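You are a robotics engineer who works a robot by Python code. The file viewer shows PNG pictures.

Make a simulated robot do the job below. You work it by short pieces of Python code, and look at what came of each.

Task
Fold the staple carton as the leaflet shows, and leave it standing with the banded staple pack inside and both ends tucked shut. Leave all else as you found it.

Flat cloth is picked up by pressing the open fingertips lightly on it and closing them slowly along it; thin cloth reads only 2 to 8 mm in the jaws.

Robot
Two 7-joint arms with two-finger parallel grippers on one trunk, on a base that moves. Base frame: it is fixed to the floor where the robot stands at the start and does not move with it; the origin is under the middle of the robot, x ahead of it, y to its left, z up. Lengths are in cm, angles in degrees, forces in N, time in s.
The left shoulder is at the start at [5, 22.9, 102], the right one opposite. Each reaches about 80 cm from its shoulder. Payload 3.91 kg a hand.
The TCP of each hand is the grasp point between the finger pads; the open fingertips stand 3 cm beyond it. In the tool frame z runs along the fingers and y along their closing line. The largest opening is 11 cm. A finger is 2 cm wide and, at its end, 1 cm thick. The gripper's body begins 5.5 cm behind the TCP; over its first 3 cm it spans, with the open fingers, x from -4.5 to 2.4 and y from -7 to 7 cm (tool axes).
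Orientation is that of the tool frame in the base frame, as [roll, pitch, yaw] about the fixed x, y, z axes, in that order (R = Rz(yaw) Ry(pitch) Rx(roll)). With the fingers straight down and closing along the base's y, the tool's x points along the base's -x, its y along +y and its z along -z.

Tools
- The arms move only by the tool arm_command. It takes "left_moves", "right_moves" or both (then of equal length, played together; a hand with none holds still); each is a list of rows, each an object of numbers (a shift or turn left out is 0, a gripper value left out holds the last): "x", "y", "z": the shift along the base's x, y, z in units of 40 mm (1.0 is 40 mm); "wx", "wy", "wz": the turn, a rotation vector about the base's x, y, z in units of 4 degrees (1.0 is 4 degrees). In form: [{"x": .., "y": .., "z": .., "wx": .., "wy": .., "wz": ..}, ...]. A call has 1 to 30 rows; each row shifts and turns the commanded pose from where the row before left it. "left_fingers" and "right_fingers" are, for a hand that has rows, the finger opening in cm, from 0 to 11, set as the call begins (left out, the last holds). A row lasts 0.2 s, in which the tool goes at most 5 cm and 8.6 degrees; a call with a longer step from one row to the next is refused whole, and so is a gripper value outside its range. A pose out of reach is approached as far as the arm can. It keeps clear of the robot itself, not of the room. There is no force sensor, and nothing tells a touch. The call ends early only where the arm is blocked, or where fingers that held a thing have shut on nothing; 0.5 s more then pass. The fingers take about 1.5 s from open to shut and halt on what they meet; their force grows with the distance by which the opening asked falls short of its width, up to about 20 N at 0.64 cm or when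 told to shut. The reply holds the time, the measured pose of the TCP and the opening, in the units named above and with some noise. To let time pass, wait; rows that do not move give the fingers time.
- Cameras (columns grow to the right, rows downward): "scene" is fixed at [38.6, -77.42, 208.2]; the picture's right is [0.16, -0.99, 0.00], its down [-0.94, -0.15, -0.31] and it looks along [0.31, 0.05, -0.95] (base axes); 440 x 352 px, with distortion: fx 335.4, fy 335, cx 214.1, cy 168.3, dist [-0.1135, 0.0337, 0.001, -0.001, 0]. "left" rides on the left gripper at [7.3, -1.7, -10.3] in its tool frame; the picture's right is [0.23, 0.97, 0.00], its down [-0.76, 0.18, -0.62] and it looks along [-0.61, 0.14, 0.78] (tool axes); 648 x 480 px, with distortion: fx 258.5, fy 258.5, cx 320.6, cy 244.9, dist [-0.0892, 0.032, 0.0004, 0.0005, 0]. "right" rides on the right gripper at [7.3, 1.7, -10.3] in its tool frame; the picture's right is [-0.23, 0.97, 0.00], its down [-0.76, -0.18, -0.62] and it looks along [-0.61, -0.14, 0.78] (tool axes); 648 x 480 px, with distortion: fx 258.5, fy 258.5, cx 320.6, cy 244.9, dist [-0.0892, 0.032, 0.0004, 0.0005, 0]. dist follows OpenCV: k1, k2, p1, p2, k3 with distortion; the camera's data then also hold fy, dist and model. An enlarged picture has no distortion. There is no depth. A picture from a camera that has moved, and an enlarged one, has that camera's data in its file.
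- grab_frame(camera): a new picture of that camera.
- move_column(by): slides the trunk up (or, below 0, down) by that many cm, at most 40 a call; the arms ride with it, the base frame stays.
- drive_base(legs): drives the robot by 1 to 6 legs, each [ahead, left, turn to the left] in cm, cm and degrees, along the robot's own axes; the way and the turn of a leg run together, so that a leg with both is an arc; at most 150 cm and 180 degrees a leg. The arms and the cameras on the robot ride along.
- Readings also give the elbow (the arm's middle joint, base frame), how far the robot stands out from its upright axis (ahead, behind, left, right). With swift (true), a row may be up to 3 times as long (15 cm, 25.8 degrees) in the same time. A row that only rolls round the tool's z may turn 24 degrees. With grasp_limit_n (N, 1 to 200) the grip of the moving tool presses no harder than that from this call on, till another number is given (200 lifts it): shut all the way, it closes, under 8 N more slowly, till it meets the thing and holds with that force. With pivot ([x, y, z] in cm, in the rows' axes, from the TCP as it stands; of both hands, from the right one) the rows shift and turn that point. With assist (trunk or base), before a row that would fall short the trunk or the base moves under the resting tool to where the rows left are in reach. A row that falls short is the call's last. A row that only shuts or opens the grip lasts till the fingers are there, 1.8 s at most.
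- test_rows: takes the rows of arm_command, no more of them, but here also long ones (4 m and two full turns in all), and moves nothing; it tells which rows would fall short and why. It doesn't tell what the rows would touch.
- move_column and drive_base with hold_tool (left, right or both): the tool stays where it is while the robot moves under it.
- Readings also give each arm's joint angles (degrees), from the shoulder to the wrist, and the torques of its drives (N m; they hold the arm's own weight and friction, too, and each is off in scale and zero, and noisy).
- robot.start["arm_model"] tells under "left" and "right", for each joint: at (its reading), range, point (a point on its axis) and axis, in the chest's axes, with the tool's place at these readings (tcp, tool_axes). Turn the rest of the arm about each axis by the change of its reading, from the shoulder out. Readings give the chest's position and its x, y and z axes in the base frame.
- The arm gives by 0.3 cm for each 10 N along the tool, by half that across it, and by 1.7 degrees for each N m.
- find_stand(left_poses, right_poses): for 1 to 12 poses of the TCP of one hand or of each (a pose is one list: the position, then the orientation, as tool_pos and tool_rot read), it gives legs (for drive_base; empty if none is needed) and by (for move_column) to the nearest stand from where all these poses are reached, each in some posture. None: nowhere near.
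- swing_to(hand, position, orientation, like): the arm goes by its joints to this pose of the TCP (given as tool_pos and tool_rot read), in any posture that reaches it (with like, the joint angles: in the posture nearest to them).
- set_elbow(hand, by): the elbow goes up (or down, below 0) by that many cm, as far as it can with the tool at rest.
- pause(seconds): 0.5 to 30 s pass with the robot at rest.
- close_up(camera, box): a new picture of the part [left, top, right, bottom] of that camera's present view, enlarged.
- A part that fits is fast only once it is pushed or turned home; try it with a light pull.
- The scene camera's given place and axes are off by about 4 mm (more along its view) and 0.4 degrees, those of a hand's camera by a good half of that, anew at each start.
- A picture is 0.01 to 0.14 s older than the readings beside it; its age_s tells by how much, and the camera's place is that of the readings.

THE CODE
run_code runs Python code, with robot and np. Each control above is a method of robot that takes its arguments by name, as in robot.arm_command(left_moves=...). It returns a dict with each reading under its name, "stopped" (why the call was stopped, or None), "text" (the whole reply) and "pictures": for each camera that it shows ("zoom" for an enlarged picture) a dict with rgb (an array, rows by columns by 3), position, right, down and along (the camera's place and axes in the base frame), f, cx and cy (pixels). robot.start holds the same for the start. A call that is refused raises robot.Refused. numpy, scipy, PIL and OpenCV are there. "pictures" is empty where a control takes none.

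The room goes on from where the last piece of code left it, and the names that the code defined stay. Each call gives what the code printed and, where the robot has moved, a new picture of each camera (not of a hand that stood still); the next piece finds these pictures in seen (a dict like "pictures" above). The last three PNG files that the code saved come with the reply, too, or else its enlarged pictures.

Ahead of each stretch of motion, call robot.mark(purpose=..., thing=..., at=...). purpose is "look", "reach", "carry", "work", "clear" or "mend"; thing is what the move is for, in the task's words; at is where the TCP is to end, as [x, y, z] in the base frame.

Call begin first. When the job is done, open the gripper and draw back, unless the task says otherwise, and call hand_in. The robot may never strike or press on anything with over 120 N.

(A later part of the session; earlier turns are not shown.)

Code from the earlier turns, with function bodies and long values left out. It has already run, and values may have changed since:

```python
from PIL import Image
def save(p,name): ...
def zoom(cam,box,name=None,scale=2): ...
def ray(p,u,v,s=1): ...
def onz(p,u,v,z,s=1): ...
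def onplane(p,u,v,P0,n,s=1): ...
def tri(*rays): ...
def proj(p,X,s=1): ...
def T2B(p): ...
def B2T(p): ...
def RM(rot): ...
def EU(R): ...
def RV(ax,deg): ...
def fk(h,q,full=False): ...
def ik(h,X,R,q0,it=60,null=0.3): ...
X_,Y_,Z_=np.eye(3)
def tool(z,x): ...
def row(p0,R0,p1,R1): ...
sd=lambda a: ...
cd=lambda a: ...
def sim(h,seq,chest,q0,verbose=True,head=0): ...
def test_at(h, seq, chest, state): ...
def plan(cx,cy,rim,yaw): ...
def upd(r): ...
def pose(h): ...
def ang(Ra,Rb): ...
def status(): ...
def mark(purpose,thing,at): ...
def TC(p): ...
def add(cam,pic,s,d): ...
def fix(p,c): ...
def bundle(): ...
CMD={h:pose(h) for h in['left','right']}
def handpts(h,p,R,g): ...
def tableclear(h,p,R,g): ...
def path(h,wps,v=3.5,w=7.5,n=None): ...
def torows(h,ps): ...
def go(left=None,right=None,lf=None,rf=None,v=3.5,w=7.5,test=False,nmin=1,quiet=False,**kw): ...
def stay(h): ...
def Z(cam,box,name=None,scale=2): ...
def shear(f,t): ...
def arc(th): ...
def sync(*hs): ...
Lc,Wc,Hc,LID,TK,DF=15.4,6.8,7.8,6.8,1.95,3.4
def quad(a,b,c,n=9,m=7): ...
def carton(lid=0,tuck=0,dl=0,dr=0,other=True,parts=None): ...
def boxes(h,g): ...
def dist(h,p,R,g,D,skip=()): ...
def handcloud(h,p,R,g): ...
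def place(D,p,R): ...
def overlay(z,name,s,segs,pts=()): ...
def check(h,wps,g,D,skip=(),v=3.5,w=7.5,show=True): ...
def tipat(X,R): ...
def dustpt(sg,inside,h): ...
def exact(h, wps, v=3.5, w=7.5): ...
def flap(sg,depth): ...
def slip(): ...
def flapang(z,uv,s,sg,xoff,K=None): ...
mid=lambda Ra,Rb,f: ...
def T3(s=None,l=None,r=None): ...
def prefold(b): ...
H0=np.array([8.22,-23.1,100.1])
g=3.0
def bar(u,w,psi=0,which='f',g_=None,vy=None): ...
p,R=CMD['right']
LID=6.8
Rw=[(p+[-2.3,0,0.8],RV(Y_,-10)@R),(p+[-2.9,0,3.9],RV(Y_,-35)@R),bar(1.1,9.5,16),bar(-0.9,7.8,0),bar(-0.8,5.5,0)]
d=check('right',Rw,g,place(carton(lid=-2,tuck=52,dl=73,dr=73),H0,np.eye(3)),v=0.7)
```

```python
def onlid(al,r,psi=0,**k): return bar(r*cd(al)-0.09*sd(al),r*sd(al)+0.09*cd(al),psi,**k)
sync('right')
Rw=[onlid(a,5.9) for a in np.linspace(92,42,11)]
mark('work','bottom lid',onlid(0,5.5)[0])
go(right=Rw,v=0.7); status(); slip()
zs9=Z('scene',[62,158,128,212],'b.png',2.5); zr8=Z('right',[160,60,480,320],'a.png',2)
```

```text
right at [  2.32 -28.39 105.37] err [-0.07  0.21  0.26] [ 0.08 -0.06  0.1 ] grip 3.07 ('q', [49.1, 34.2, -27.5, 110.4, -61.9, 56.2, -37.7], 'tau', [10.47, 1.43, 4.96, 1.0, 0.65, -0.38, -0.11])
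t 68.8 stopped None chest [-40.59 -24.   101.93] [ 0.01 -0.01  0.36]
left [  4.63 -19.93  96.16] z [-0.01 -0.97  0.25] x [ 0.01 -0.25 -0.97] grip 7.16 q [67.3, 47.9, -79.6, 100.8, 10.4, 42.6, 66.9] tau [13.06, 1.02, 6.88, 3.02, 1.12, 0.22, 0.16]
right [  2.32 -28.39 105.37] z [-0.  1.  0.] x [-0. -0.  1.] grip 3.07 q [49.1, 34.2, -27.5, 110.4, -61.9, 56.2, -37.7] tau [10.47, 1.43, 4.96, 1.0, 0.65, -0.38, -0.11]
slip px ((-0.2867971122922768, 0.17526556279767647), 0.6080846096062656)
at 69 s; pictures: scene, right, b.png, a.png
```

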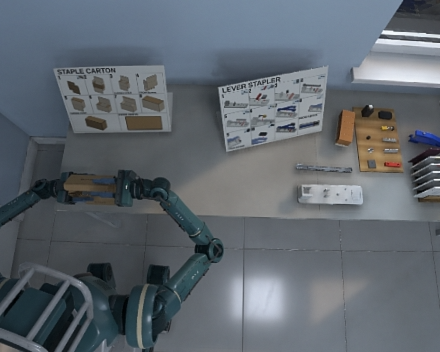

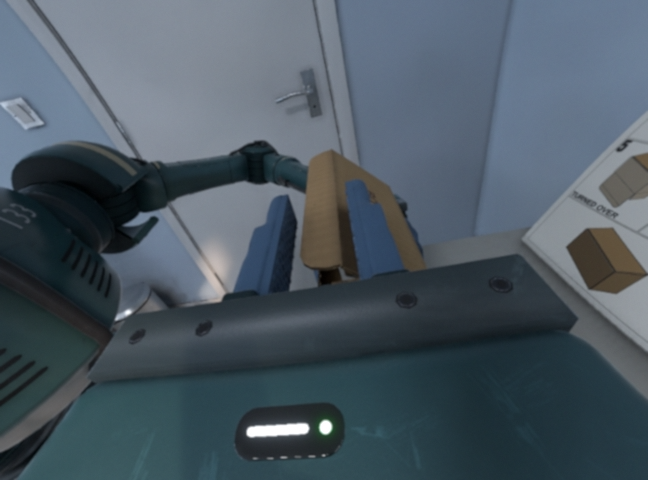

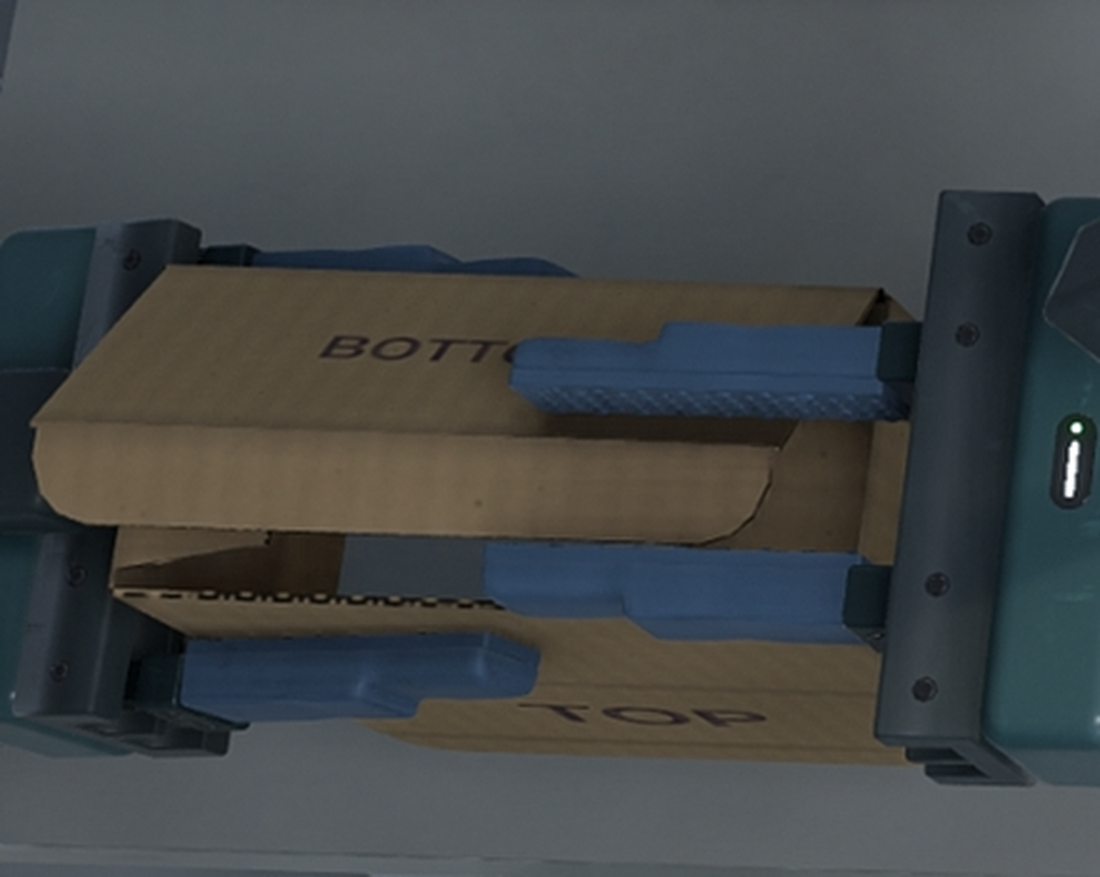

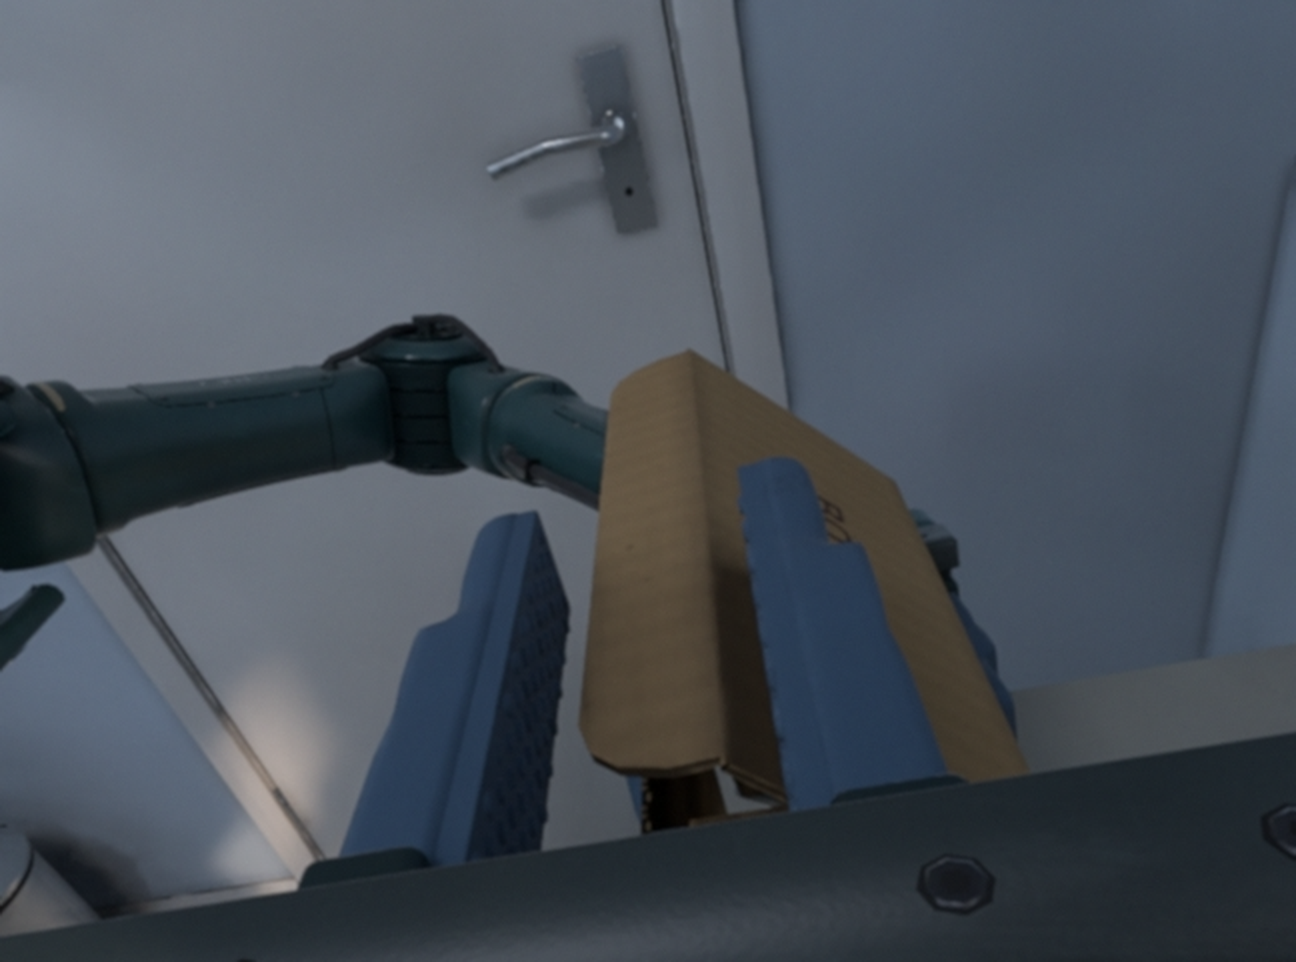

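```python
CMD['right']=(CMD['right'][0]+[0.04,0.16,0.12],CMD['right'][1])
def soft(h,k=0.25): CMD[h]=(CMD[h][0]+k*(pose(h)[0]-CMD[h][0]),CMD[h][1])
from scipy.optimize import brentq
e2=lambda a:np.array([cd(a),sd(a)])
def vee(al,be,dn=1.25,gap=0.03,show=False):
    C=LID*e2(al);En=C+dn*e2(al-be)+0.09*e2(al-be+90)
    F=lambda r:r*e2(al)+(0.09+gap)*e2(al+90)
    r=brentq(lambda r:np.linalg.norm(F(r)-En)-3.05,1,6.3);d=En-F(r);psi=np.degrees(np.arctan2(d[1],d[0]))
    if show: print(al,be,'En',En,'tip',C+TK*e2(al-be),'r',round(r,2),'psi',round(psi,1))
    return bar(En[0],En[1],psi,'n',3.05)
Rw=[onlid(a,5.9) for a in np.linspace(37,25,3)]+[onlid(23,5.5)]+[vee(a,b,show=True) for a,b in zip(np.linspace(22,18.5,7),np.linspace(52,98,7))]
go(right=Rw,v=0.45,w=3); status(); slip()
zs9=Z('scene',[62,158,128,212],'b.png',2.5); zr8=Z('right',[220,120,420,310],'a.png',2)
```

```text
22.0 52.0 En [7.43 2.  ] tip [7.99 1.57] r 4.78 psi 1.9
21.416666666666668 59.666666666666664 En [7.37 1.78] tip [7.86 1.28] r 4.69 psi -0.8
20.833333333333332 67.33333333333333 En [7.28 1.57] tip [7.7 1. ] r 4.58 psi -3.1
20.25 75.0 En [7.17 1.38] tip [7.51 0.76] r 4.45 psi -5.1
19.666666666666668 82.66666666666667 En [7.05 1.22] tip [7.29 0.55] r 4.31 psi -6.6
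19.083333333333332 90.33333333333334 En [6.91 1.07] tip [7.05 0.38] r 4.16 psi -7.6
18.5 98.0 En [6.76 0.95] tip [6.8  0.24] r 3.99 psi -8.2
right at [  2.74 -28.56 102.3 ] err [-0.09  0.04  0.05] [-0.16  0.1   0.59] grip 3.13 ('q', [44.4, 33.1, -26.5, 109.7, -62.7, 57.8, -50.1], 'tau', [9.9, 2.25, 4.88, -0.56, -0.24, -0.76, -0.19])
t 71.3 stopped None chest [-40.58 -23.99 101.93] [-0.    0.01  0.36]
left [  4.9  -19.76  96.02] z [ 0.01 -0.97  0.25] x [ 0.   -0.25 -0.97] grip 7.16 q [67.1, 48.2, -79.4, 101.0, 10.8, 41.7, 66.9] tau [13.32, -0.37, 7.21, 6.12, 0.69, 1.54, -0.04]
right [  2.74 -28.56 102.3 ] z [-0.01  1.   -0.  ] x [-0.14  0.    0.99] grip 3.13 q [44.4, 33.1, -26.5, 109.7, -62.7, 57.8, -50.1] tau [9.9, 2.25, 4.88, -0.56, -0.24, -0.76, -0.19]
slip px ((0.5692814356619351, 0.2867245778816141), 0.5244205333180818)
at 71 s; pictures: scene, right, b.png, a.png
```

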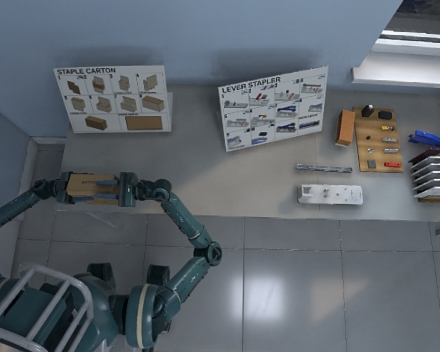

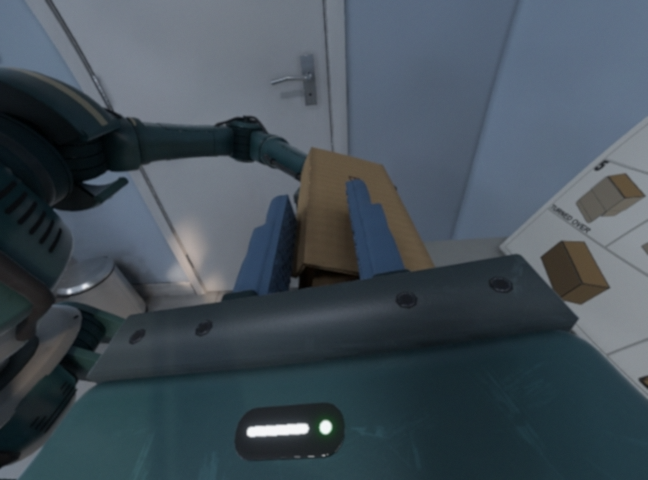

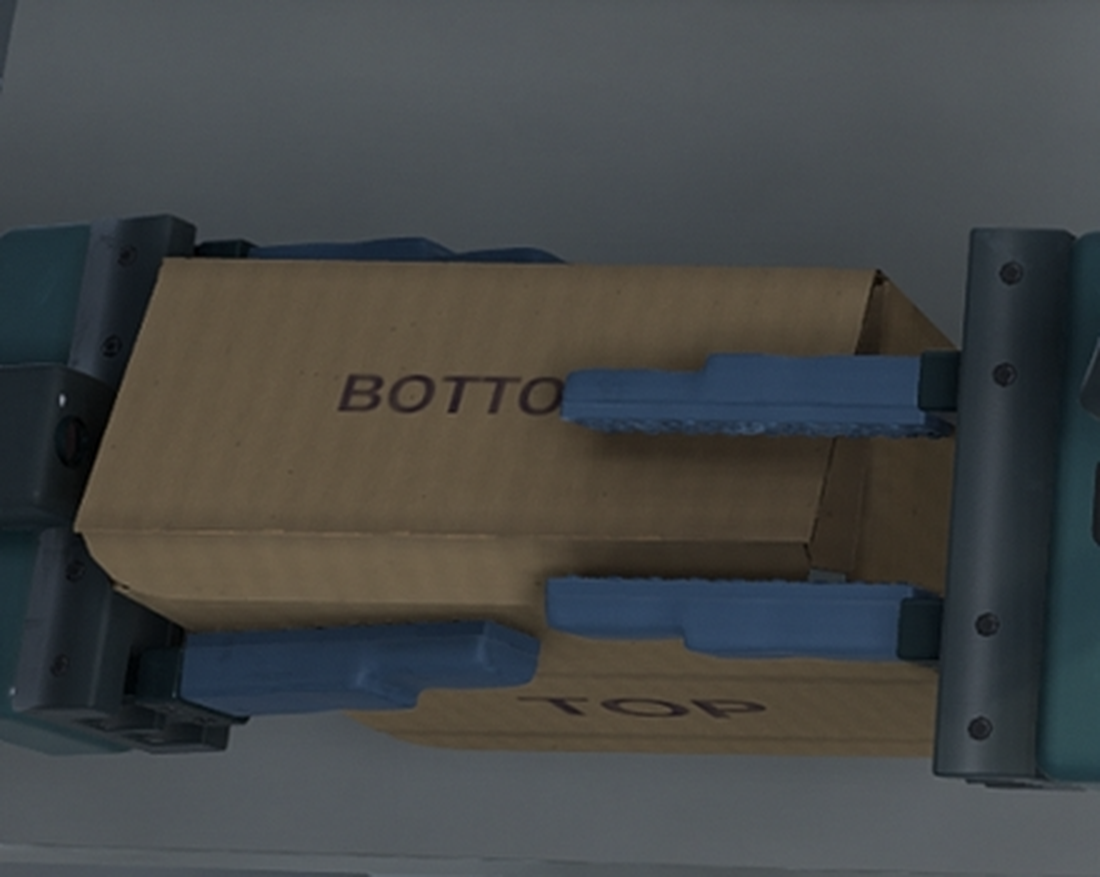

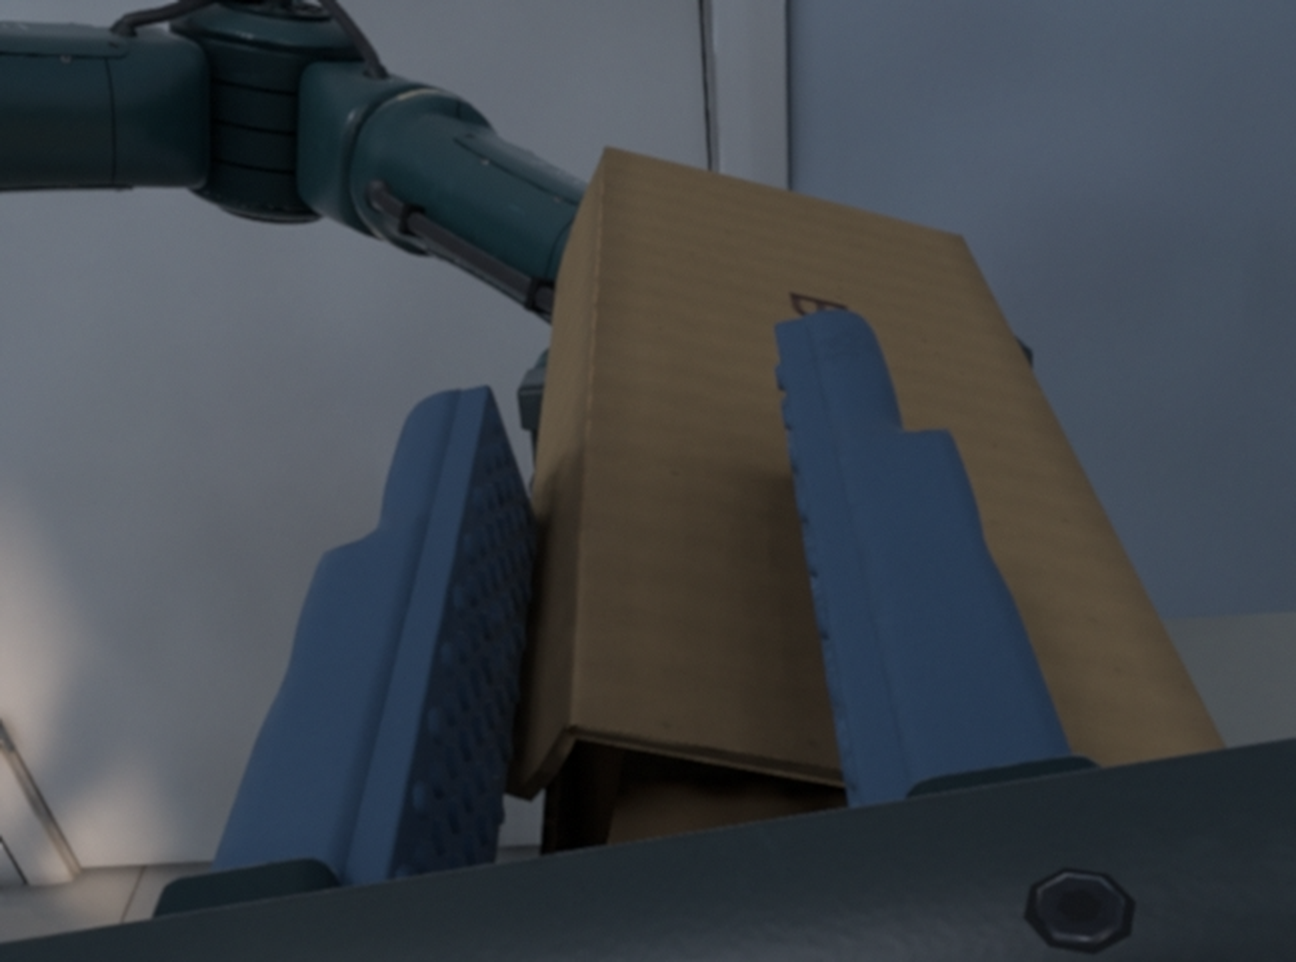

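```python
print('corner R',T3((807,541),None,(572,728)),'corner L',T3((75,529),None,(606,148)),'hinge L',T3((164,258),None,(962,236)))
print('hinge R',onz(zs9,876,270,100.1,2.5))
for q in [(545,800),(543,850)]: print('wall outer',onz(zr8,*q,99.8,2))
print('tip',onplane(zr8,508,790,[0,-29.8,0],Y_,2),onplane(zr8,530,799,[0,-29.8,0],Y_,2))
pr,Rr=pose('right'); print('En',pr+Rr@[-1,-1.56,3],proj(zr8,pr+Rr@[-1,-1.56,3],2))
zr9=Z('right',[270,240,335,295],'a.png',2); zs10=Z('scene',[63,180,113,208],'b.png',2.5)
def bright(z,name,s,gam=0.55):
    im=(255*(z['rgb']/255.)**gam).astype(np.uint8); Image.fromarray(im).resize((int(im.shape[1]*s),int(im.shape[0]*s)),Image.LANCZOS).save(name)
bright(zr9,'a.png',2)
```

```text
corner R (array([  2.1 , -30.67, 102.51]), [0.02, 0.02]) corner L (array([  1.88, -15.68, 102.51]), [0.02, 0.02]) hinge L (array([  8.29, -15.53, 100.34]), [0.08, 0.08])
hinge R [  8.62 -30.6  100.1 ]
wall outer [  1.37 -28.83  99.8 ]
wall outer [  1.4  -29.55  99.8 ]
tip [  1.24 -29.8  100.96] [  1.44 -29.8  100.82]
En [  1.3  -25.58 101.08] [[544.22 534.05]]
at 71 s; pictures: b.png, a.png
```

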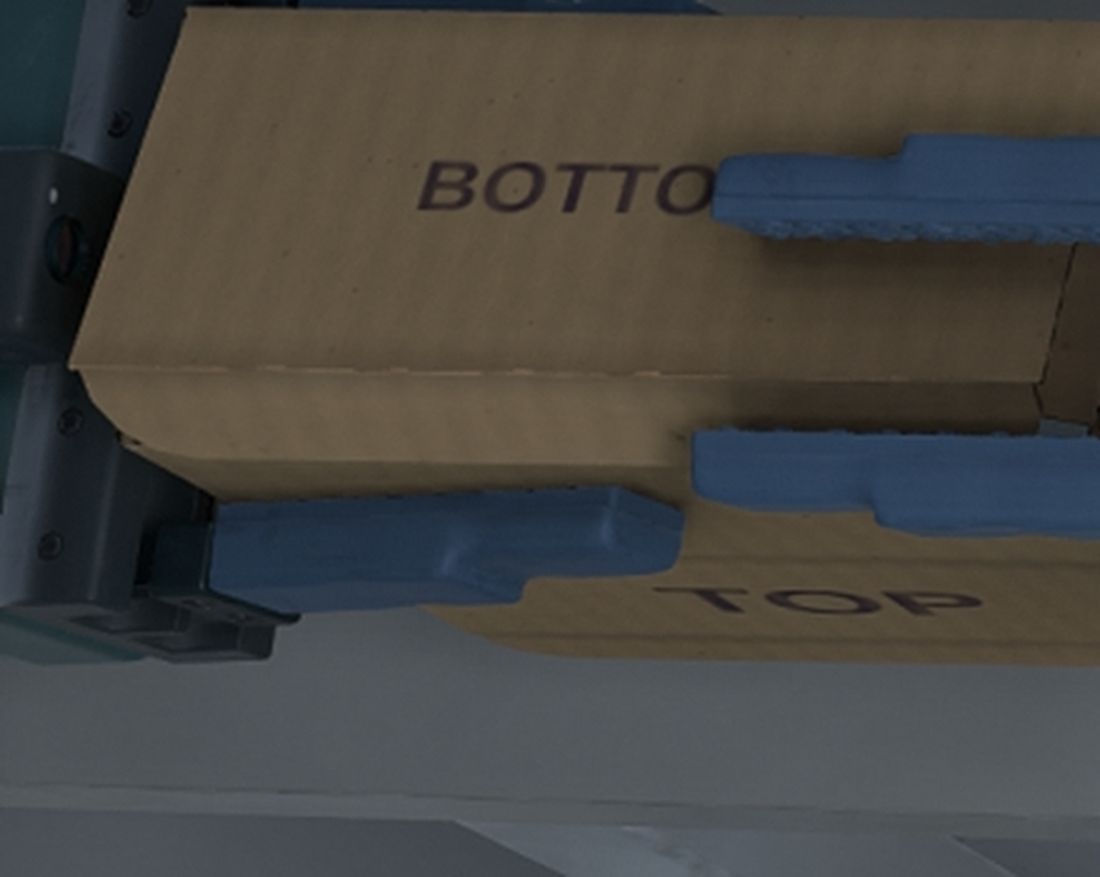

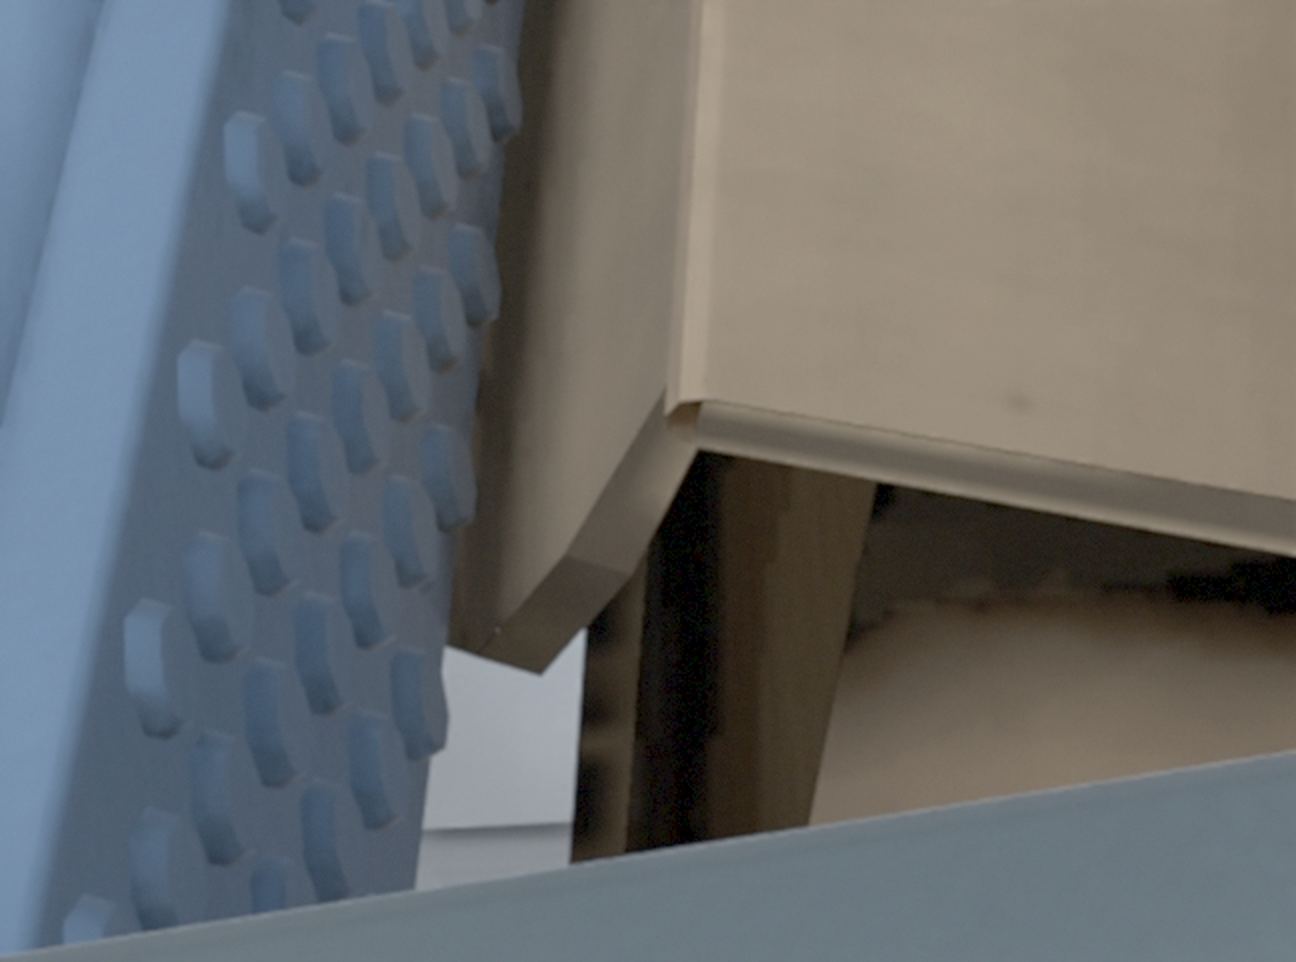

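```python
def prof(z,s,corner,v1,v2,wall,dust,yc,zr):
    C=onplane(z,*corner,[0,yc-7.53,0],Y_,s)
    A=np.mean([onplane(z,*q,[0,yc-7.45,0],Y_,s) for q in v1],0);B=np.mean([onplane(z,*q,[0,yc-7.28,0],Y_,s) for q in v2],0)
    d=(B-C)[[0,2]];d/=np.linalg.norm(d);print('C',C,'v1',A,'v2',B,'dir',np.degrees(np.arctan2(d[1],-d[0])),'tip',C[[0,2]]+1.93*d)
    print('wall',[onz(z,*q,zr,s) for q in wall],'dust',[onz(z,*q,zr+0.1,s) for q in dust])
prof(zr9,2,(683,425),[(570,557),(630,572)],[(478,655),(541,673)],[(585,640),(638,640),(572,860),(627,850)],[(876,490),(810,822)],-23.12,99.8)
```

```text
C [  2.1  -30.65 102.45] v1 [  1.83 -30.57 101.93] v2 [  1.51 -30.4  101.43] dir -59.99203206820918 tip [  1.14 100.78]
wall [array([  1.35, -28.72,  99.8 ]), array([  1.52, -28.73,  99.8 ]), array([  1.38, -29.62,  99.8 ]), array([  1.54, -29.59,  99.8 ])] dust [array([  2.25, -28.23,  99.9 ]), array([  2.09, -29.61,  99.9 ])]
at 71 s; pictures: none, as the robot has not moved
```

```python
def off(wp,d): return (wp[0]+np.array(d),wp[1])
print(off(vee(20.5,80.5,1.62,0,True),[0.52,0,-0.1])[0],CMD['right'][0])
Rw=[off(vee(a,b,dn,0,True),[dx,0,-0.1]) for a,b,dn,dx in zip(np.linspace(20,18,4),np.linspace(87,104,4),np.linspace(1.54,1.3,4),np.linspace(.55,.62,4))]
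go(right=Rw,v=0.2,w=3); status(); slip()
zr9=Z('right',[270,240,335,295]); bright(zr9,'a.png',2); zs10=Z('scene',[63,180,123,208],'b.png',2.5)
```

```text
20.5 80.5 En [7.26 1.02] tip [7.34 0.69] r 4.61 psi -12.8
[  2.75 -28.6  102.34] [  2.82 -28.6  102.25]
20.0 87.0 En [7.07 0.94] tip [7.15 0.53] r 4.39 psi -12.2
19.333333333333332 92.66666666666667 En [6.92 0.88] tip [6.98 0.38] r 4.2 psi -11.3
18.666666666666668 98.33333333333333 En [6.78 0.83] tip [6.79 0.26] r 4.02 psi -10.1
18.0 104.0 En [6.65 0.81] tip [6.6  0.16] r 3.85 psi -8.8
right at [  3.4  -28.55 101.99] err [-0.14  0.05 -0.04] [0.03 0.16 0.5 ] grip 3.16 ('q', [44.3, 32.5, -26.4, 108.3, -62.5, 58.4, -52.0], 'tau', [10.35, 3.64, 5.12, -1.25, -0.39, -1.02, -0.1])
t 72.7 stopped None chest [-40.59 -23.99 101.93] [0.01 0.   0.36]
left [  4.94 -19.81  96.07] z [ 0.01 -0.97  0.25] x [-0.   -0.25 -0.97] grip 7.16 q [67.2, 48.2, -79.4, 101.1, 10.8, 41.3, 67.0] tau [13.78, -0.53, 7.03, 6.62, 0.62, 2.0, -0.09]
right [  3.4  -28.55 101.99] z [-0.01  1.    0.  ] x [-0.15 -0.    0.99] grip 3.16 q [44.3, 32.5, -26.4, 108.3, -62.5, 58.4, -52.0] tau [10.35, 3.64, 5.12, -1.25, -0.39, -1.02, -0.1]
slip px ((0.8379630841680523, 0.34309605346840044), 0.5139743254714421)
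at 73 s; pictures: scene, right, a.png, b.png
```

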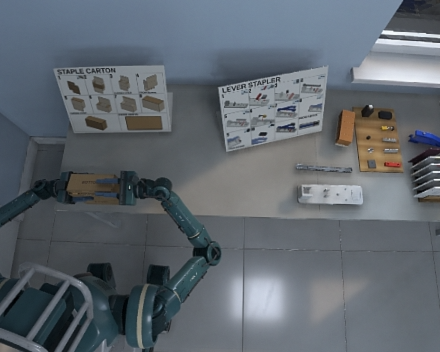

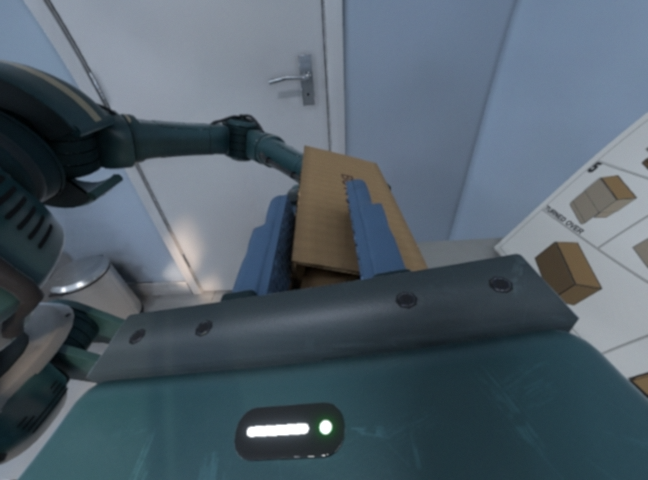

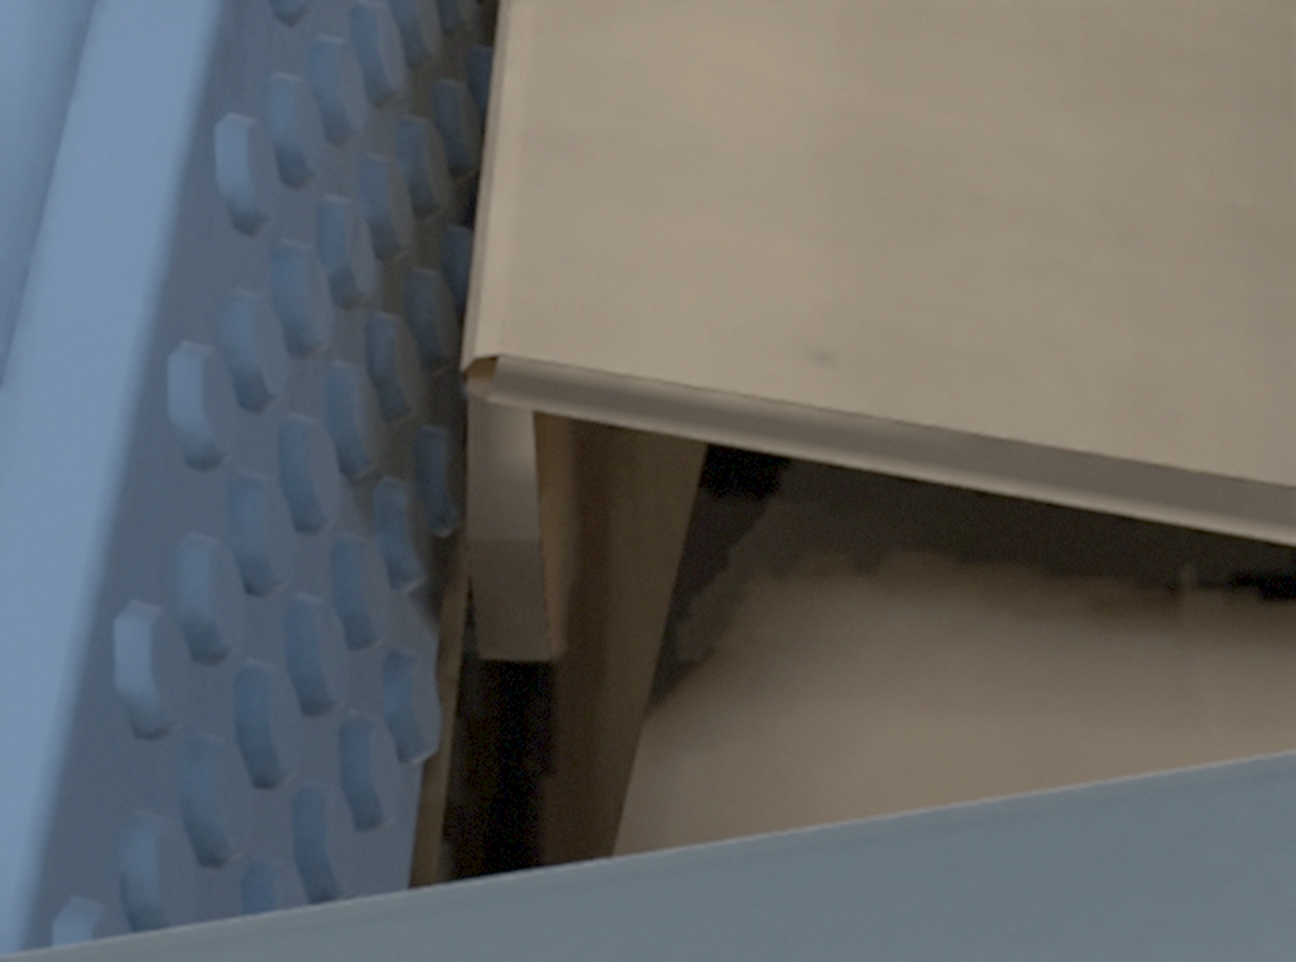

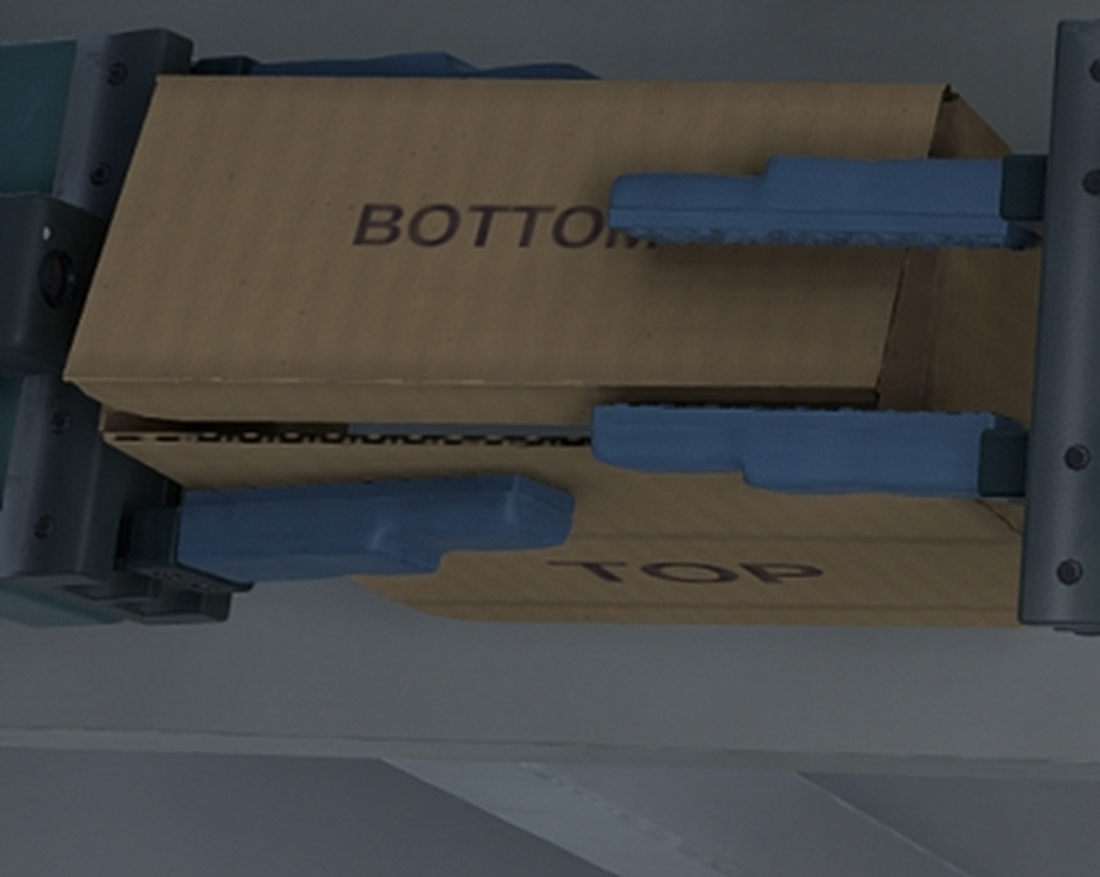

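```python
prof(zr9,2,(482,382),[(469,542),(540,540)],[(478,658),(553,660)],[(470,600),(440,875)],[(705,450),(613,853)],-23.12,99.8)
pr,Rr=pose('right'); print('En',pr+Rr@[-1,-1.7,0])
```

```text
C [  2.19 -30.65 102.07] v1 [  2.15 -30.57 101.46] v2 [  2.08 -30.4  100.86] dir -85.00130428434122 tip [  2.02 100.14]
wall [array([  1.69, -29.1 ,  99.8 ]), array([  1.7 , -30.19,  99.8 ])] dust [array([  2.38, -28.61,  99.9 ]), array([  2.21, -30.22,  99.9 ])]
En [  1.87 -28.56 100.75]
at 73 s; pictures: none, as the robot has not moved
```

```python
Rw=[off(vee(a,b,1.3,0,True),[0.62,0,-0.1]) for a,b in zip(np.linspace(16.5,11,5),np.linspace(103.3,99.5,5))]
go(right=Rw,v=0.2,w=3); status(); slip()
zr9=Z('right',[270,240,335,295]); bright(zr9,'a.png',2); zs10=Z('scene',[63,180,123,208],'b.png',2.5)
```

```text
16.5 103.3 En [6.68 0.64] tip [ 6.63 -0.02] r 3.87 psi -10.3
15.125 102.35 En [6.72 0.48] tip [ 6.66 -0.17] r 3.89 psi -11.8
13.75 101.4 En [6.75 0.32] tip [ 6.69 -0.33] r 3.91 psi -13.2
12.375 100.45 En [6.78 0.16] tip [ 6.71 -0.49] r 3.94 psi -14.6
11.0 99.5 En [6.8 0. ] tip [ 6.73 -0.65] r 3.96 psi -16.0
right at [  3.01 -28.44 101.33] err [-0.22  0.16 -0.05] [0.16 0.15 0.02] grip 3.14 ('q', [42.5, 31.9, -25.4, 109.1, -63.6, 58.6, -59.2], 'tau', [10.06, 2.5, 4.88, -0.28, -0.44, -0.97, -0.22])
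t 73.8 stopped None chest [-40.59 -23.99 101.93] [0.   0.   0.36]
left [  4.82 -19.69  95.89] z [ 0.01 -0.97  0.25] x [ 0.   -0.25 -0.97] grip 7.16 q [67.2, 48.2, -79.5, 101.1, 10.7, 41.6, 66.9] tau [13.74, -0.71, 7.16, 6.06, 0.79, 1.74, -0.02]
right [  3.01 -28.44 101.33] z [-0.  1.  0.] x [-0.27 -0.    0.96] grip 3.14 q [42.5, 31.9, -25.4, 109.1, -63.6, 58.6, -59.2] tau [10.06, 2.5, 4.88, -0.28, -0.44, -0.97, -0.22]
slip px ((0.7413204983147921, 0.3555196265342886), 0.49809732511264854)
at 74 s; pictures: scene, right, a.png, b.png
```

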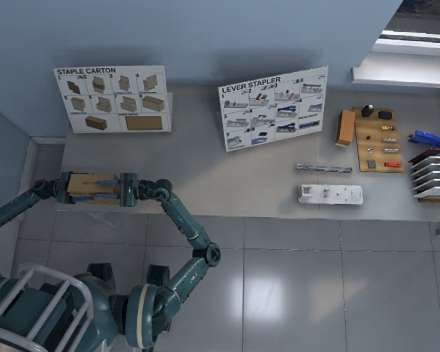

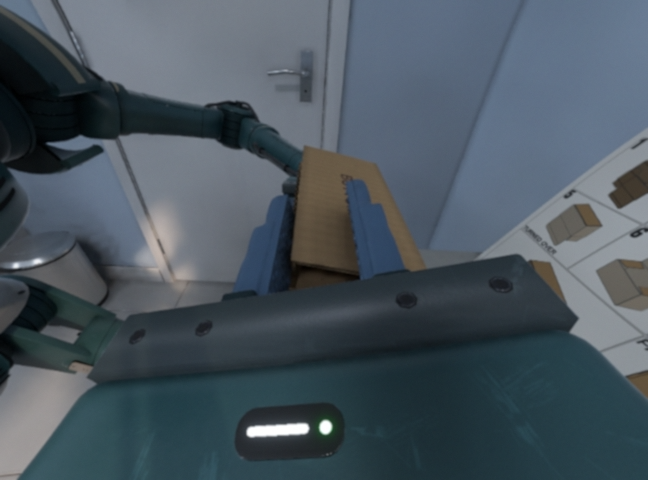

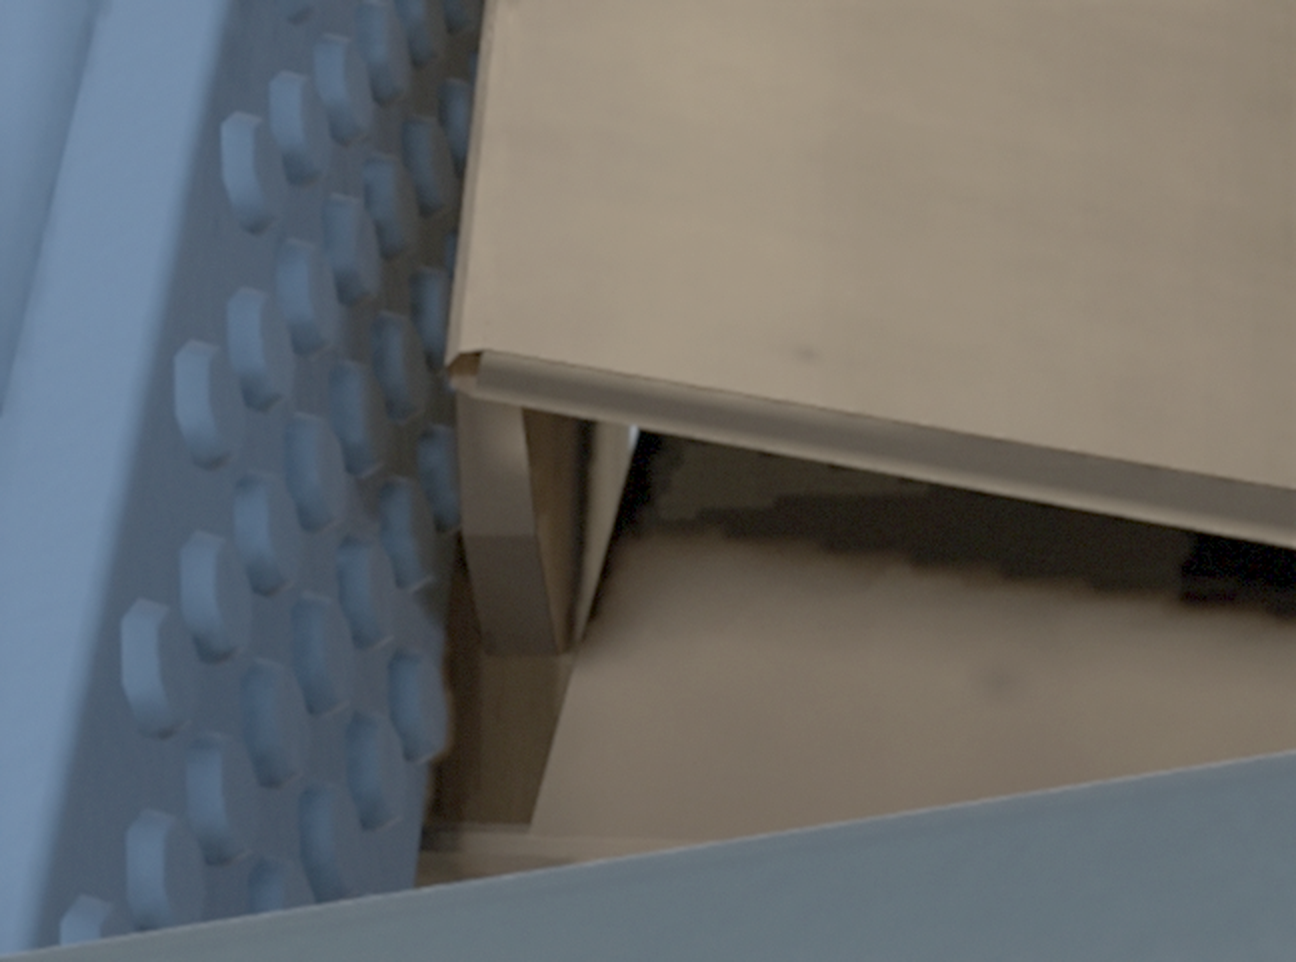

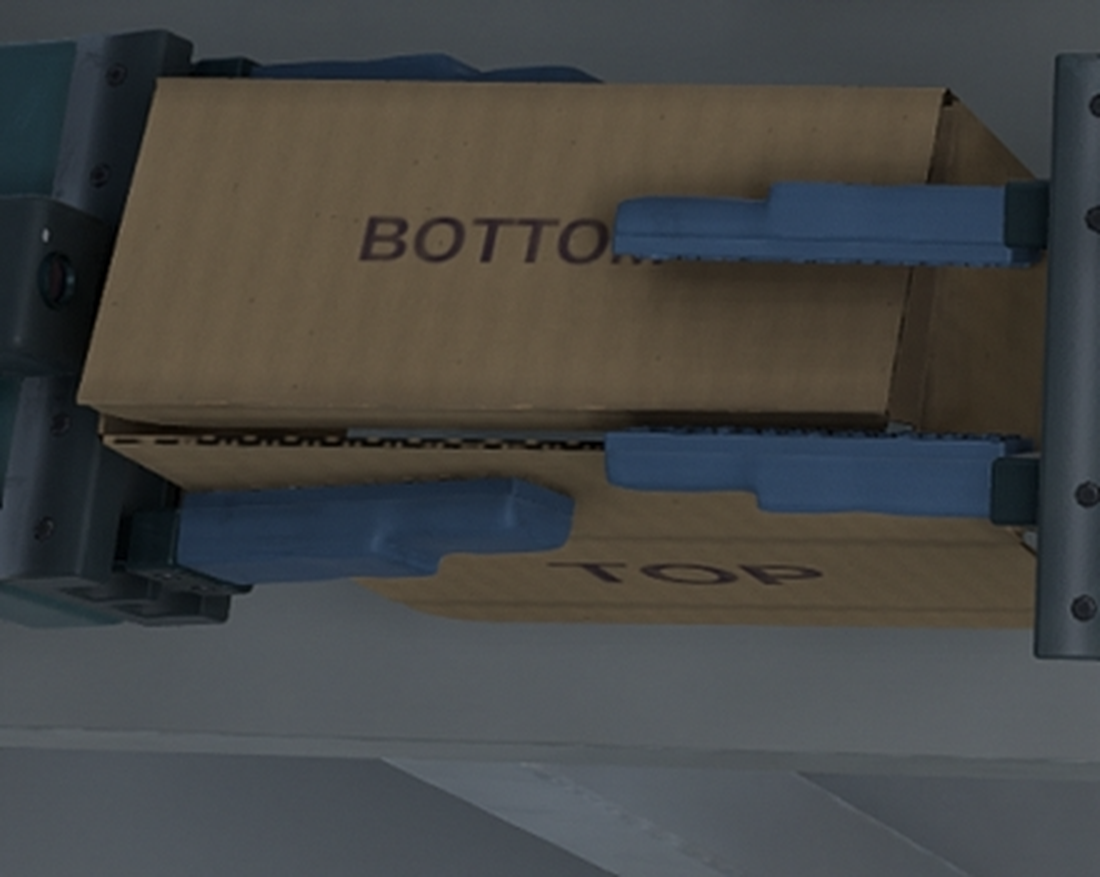

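```python
Rw=[off(onlid(10.8,4.5,-13,g_=3.05),[0.3,0,-0.12]),off(onlid(9,5.3,-8,vy=-28.0),[0.05,0,-0.15]),off(onlid(5,6.0,-4,vy=-27.4),[0,0,-0.2]),off(onlid(0,6.3,-2,vy=-27.2),[0,0,-0.3])]
go(right=Rw,v=0.35,w=3); status(); slip()
zr9=Z('right',[230,130,430,310]); bright(zr9,'a.png',2,0.8); zs10=Z('scene',[63,180,123,208],'b.png',2.5)
```

```text
right at [  0.59 -27.39 100.92] err [ 0.2  -0.19  0.08] [ 0.25 -0.39 -0.3 ] grip 3.14 ('q', [41.1, 34.7, -28.3, 115.4, -64.8, 52.8, -43.3], 'tau', [7.69, 1.39, 2.16, 1.65, 0.5, 0.81, -0.01])
t 76.4 stopped None chest [-40.58 -23.99 101.93] [-0.    0.01  0.36]
left [  4.76 -19.73  95.71] z [-0.01 -0.97  0.25] x [ 0.01 -0.25 -0.97] grip 7.16 q [67.5, 48.0, -80.0, 100.6, 9.9, 43.0, 67.2] tau [15.62, -0.11, 8.94, 3.5, 2.07, 0.09, 0.32]
right [  0.59 -27.39 100.92] z [0.01 1.   0.  ] x [-0.04 -0.    1.  ] grip 3.14 q [41.1, 34.7, -28.3, 115.4, -64.8, 52.8, -43.3] tau [7.69, 1.39, 2.16, 1.65, 0.5, 0.81, -0.01]
slip px ((-1.0362972737467544, -0.12442932065880541), 0.5177222763880939)
at 76 s; pictures: scene, right, a.png, b.png
```

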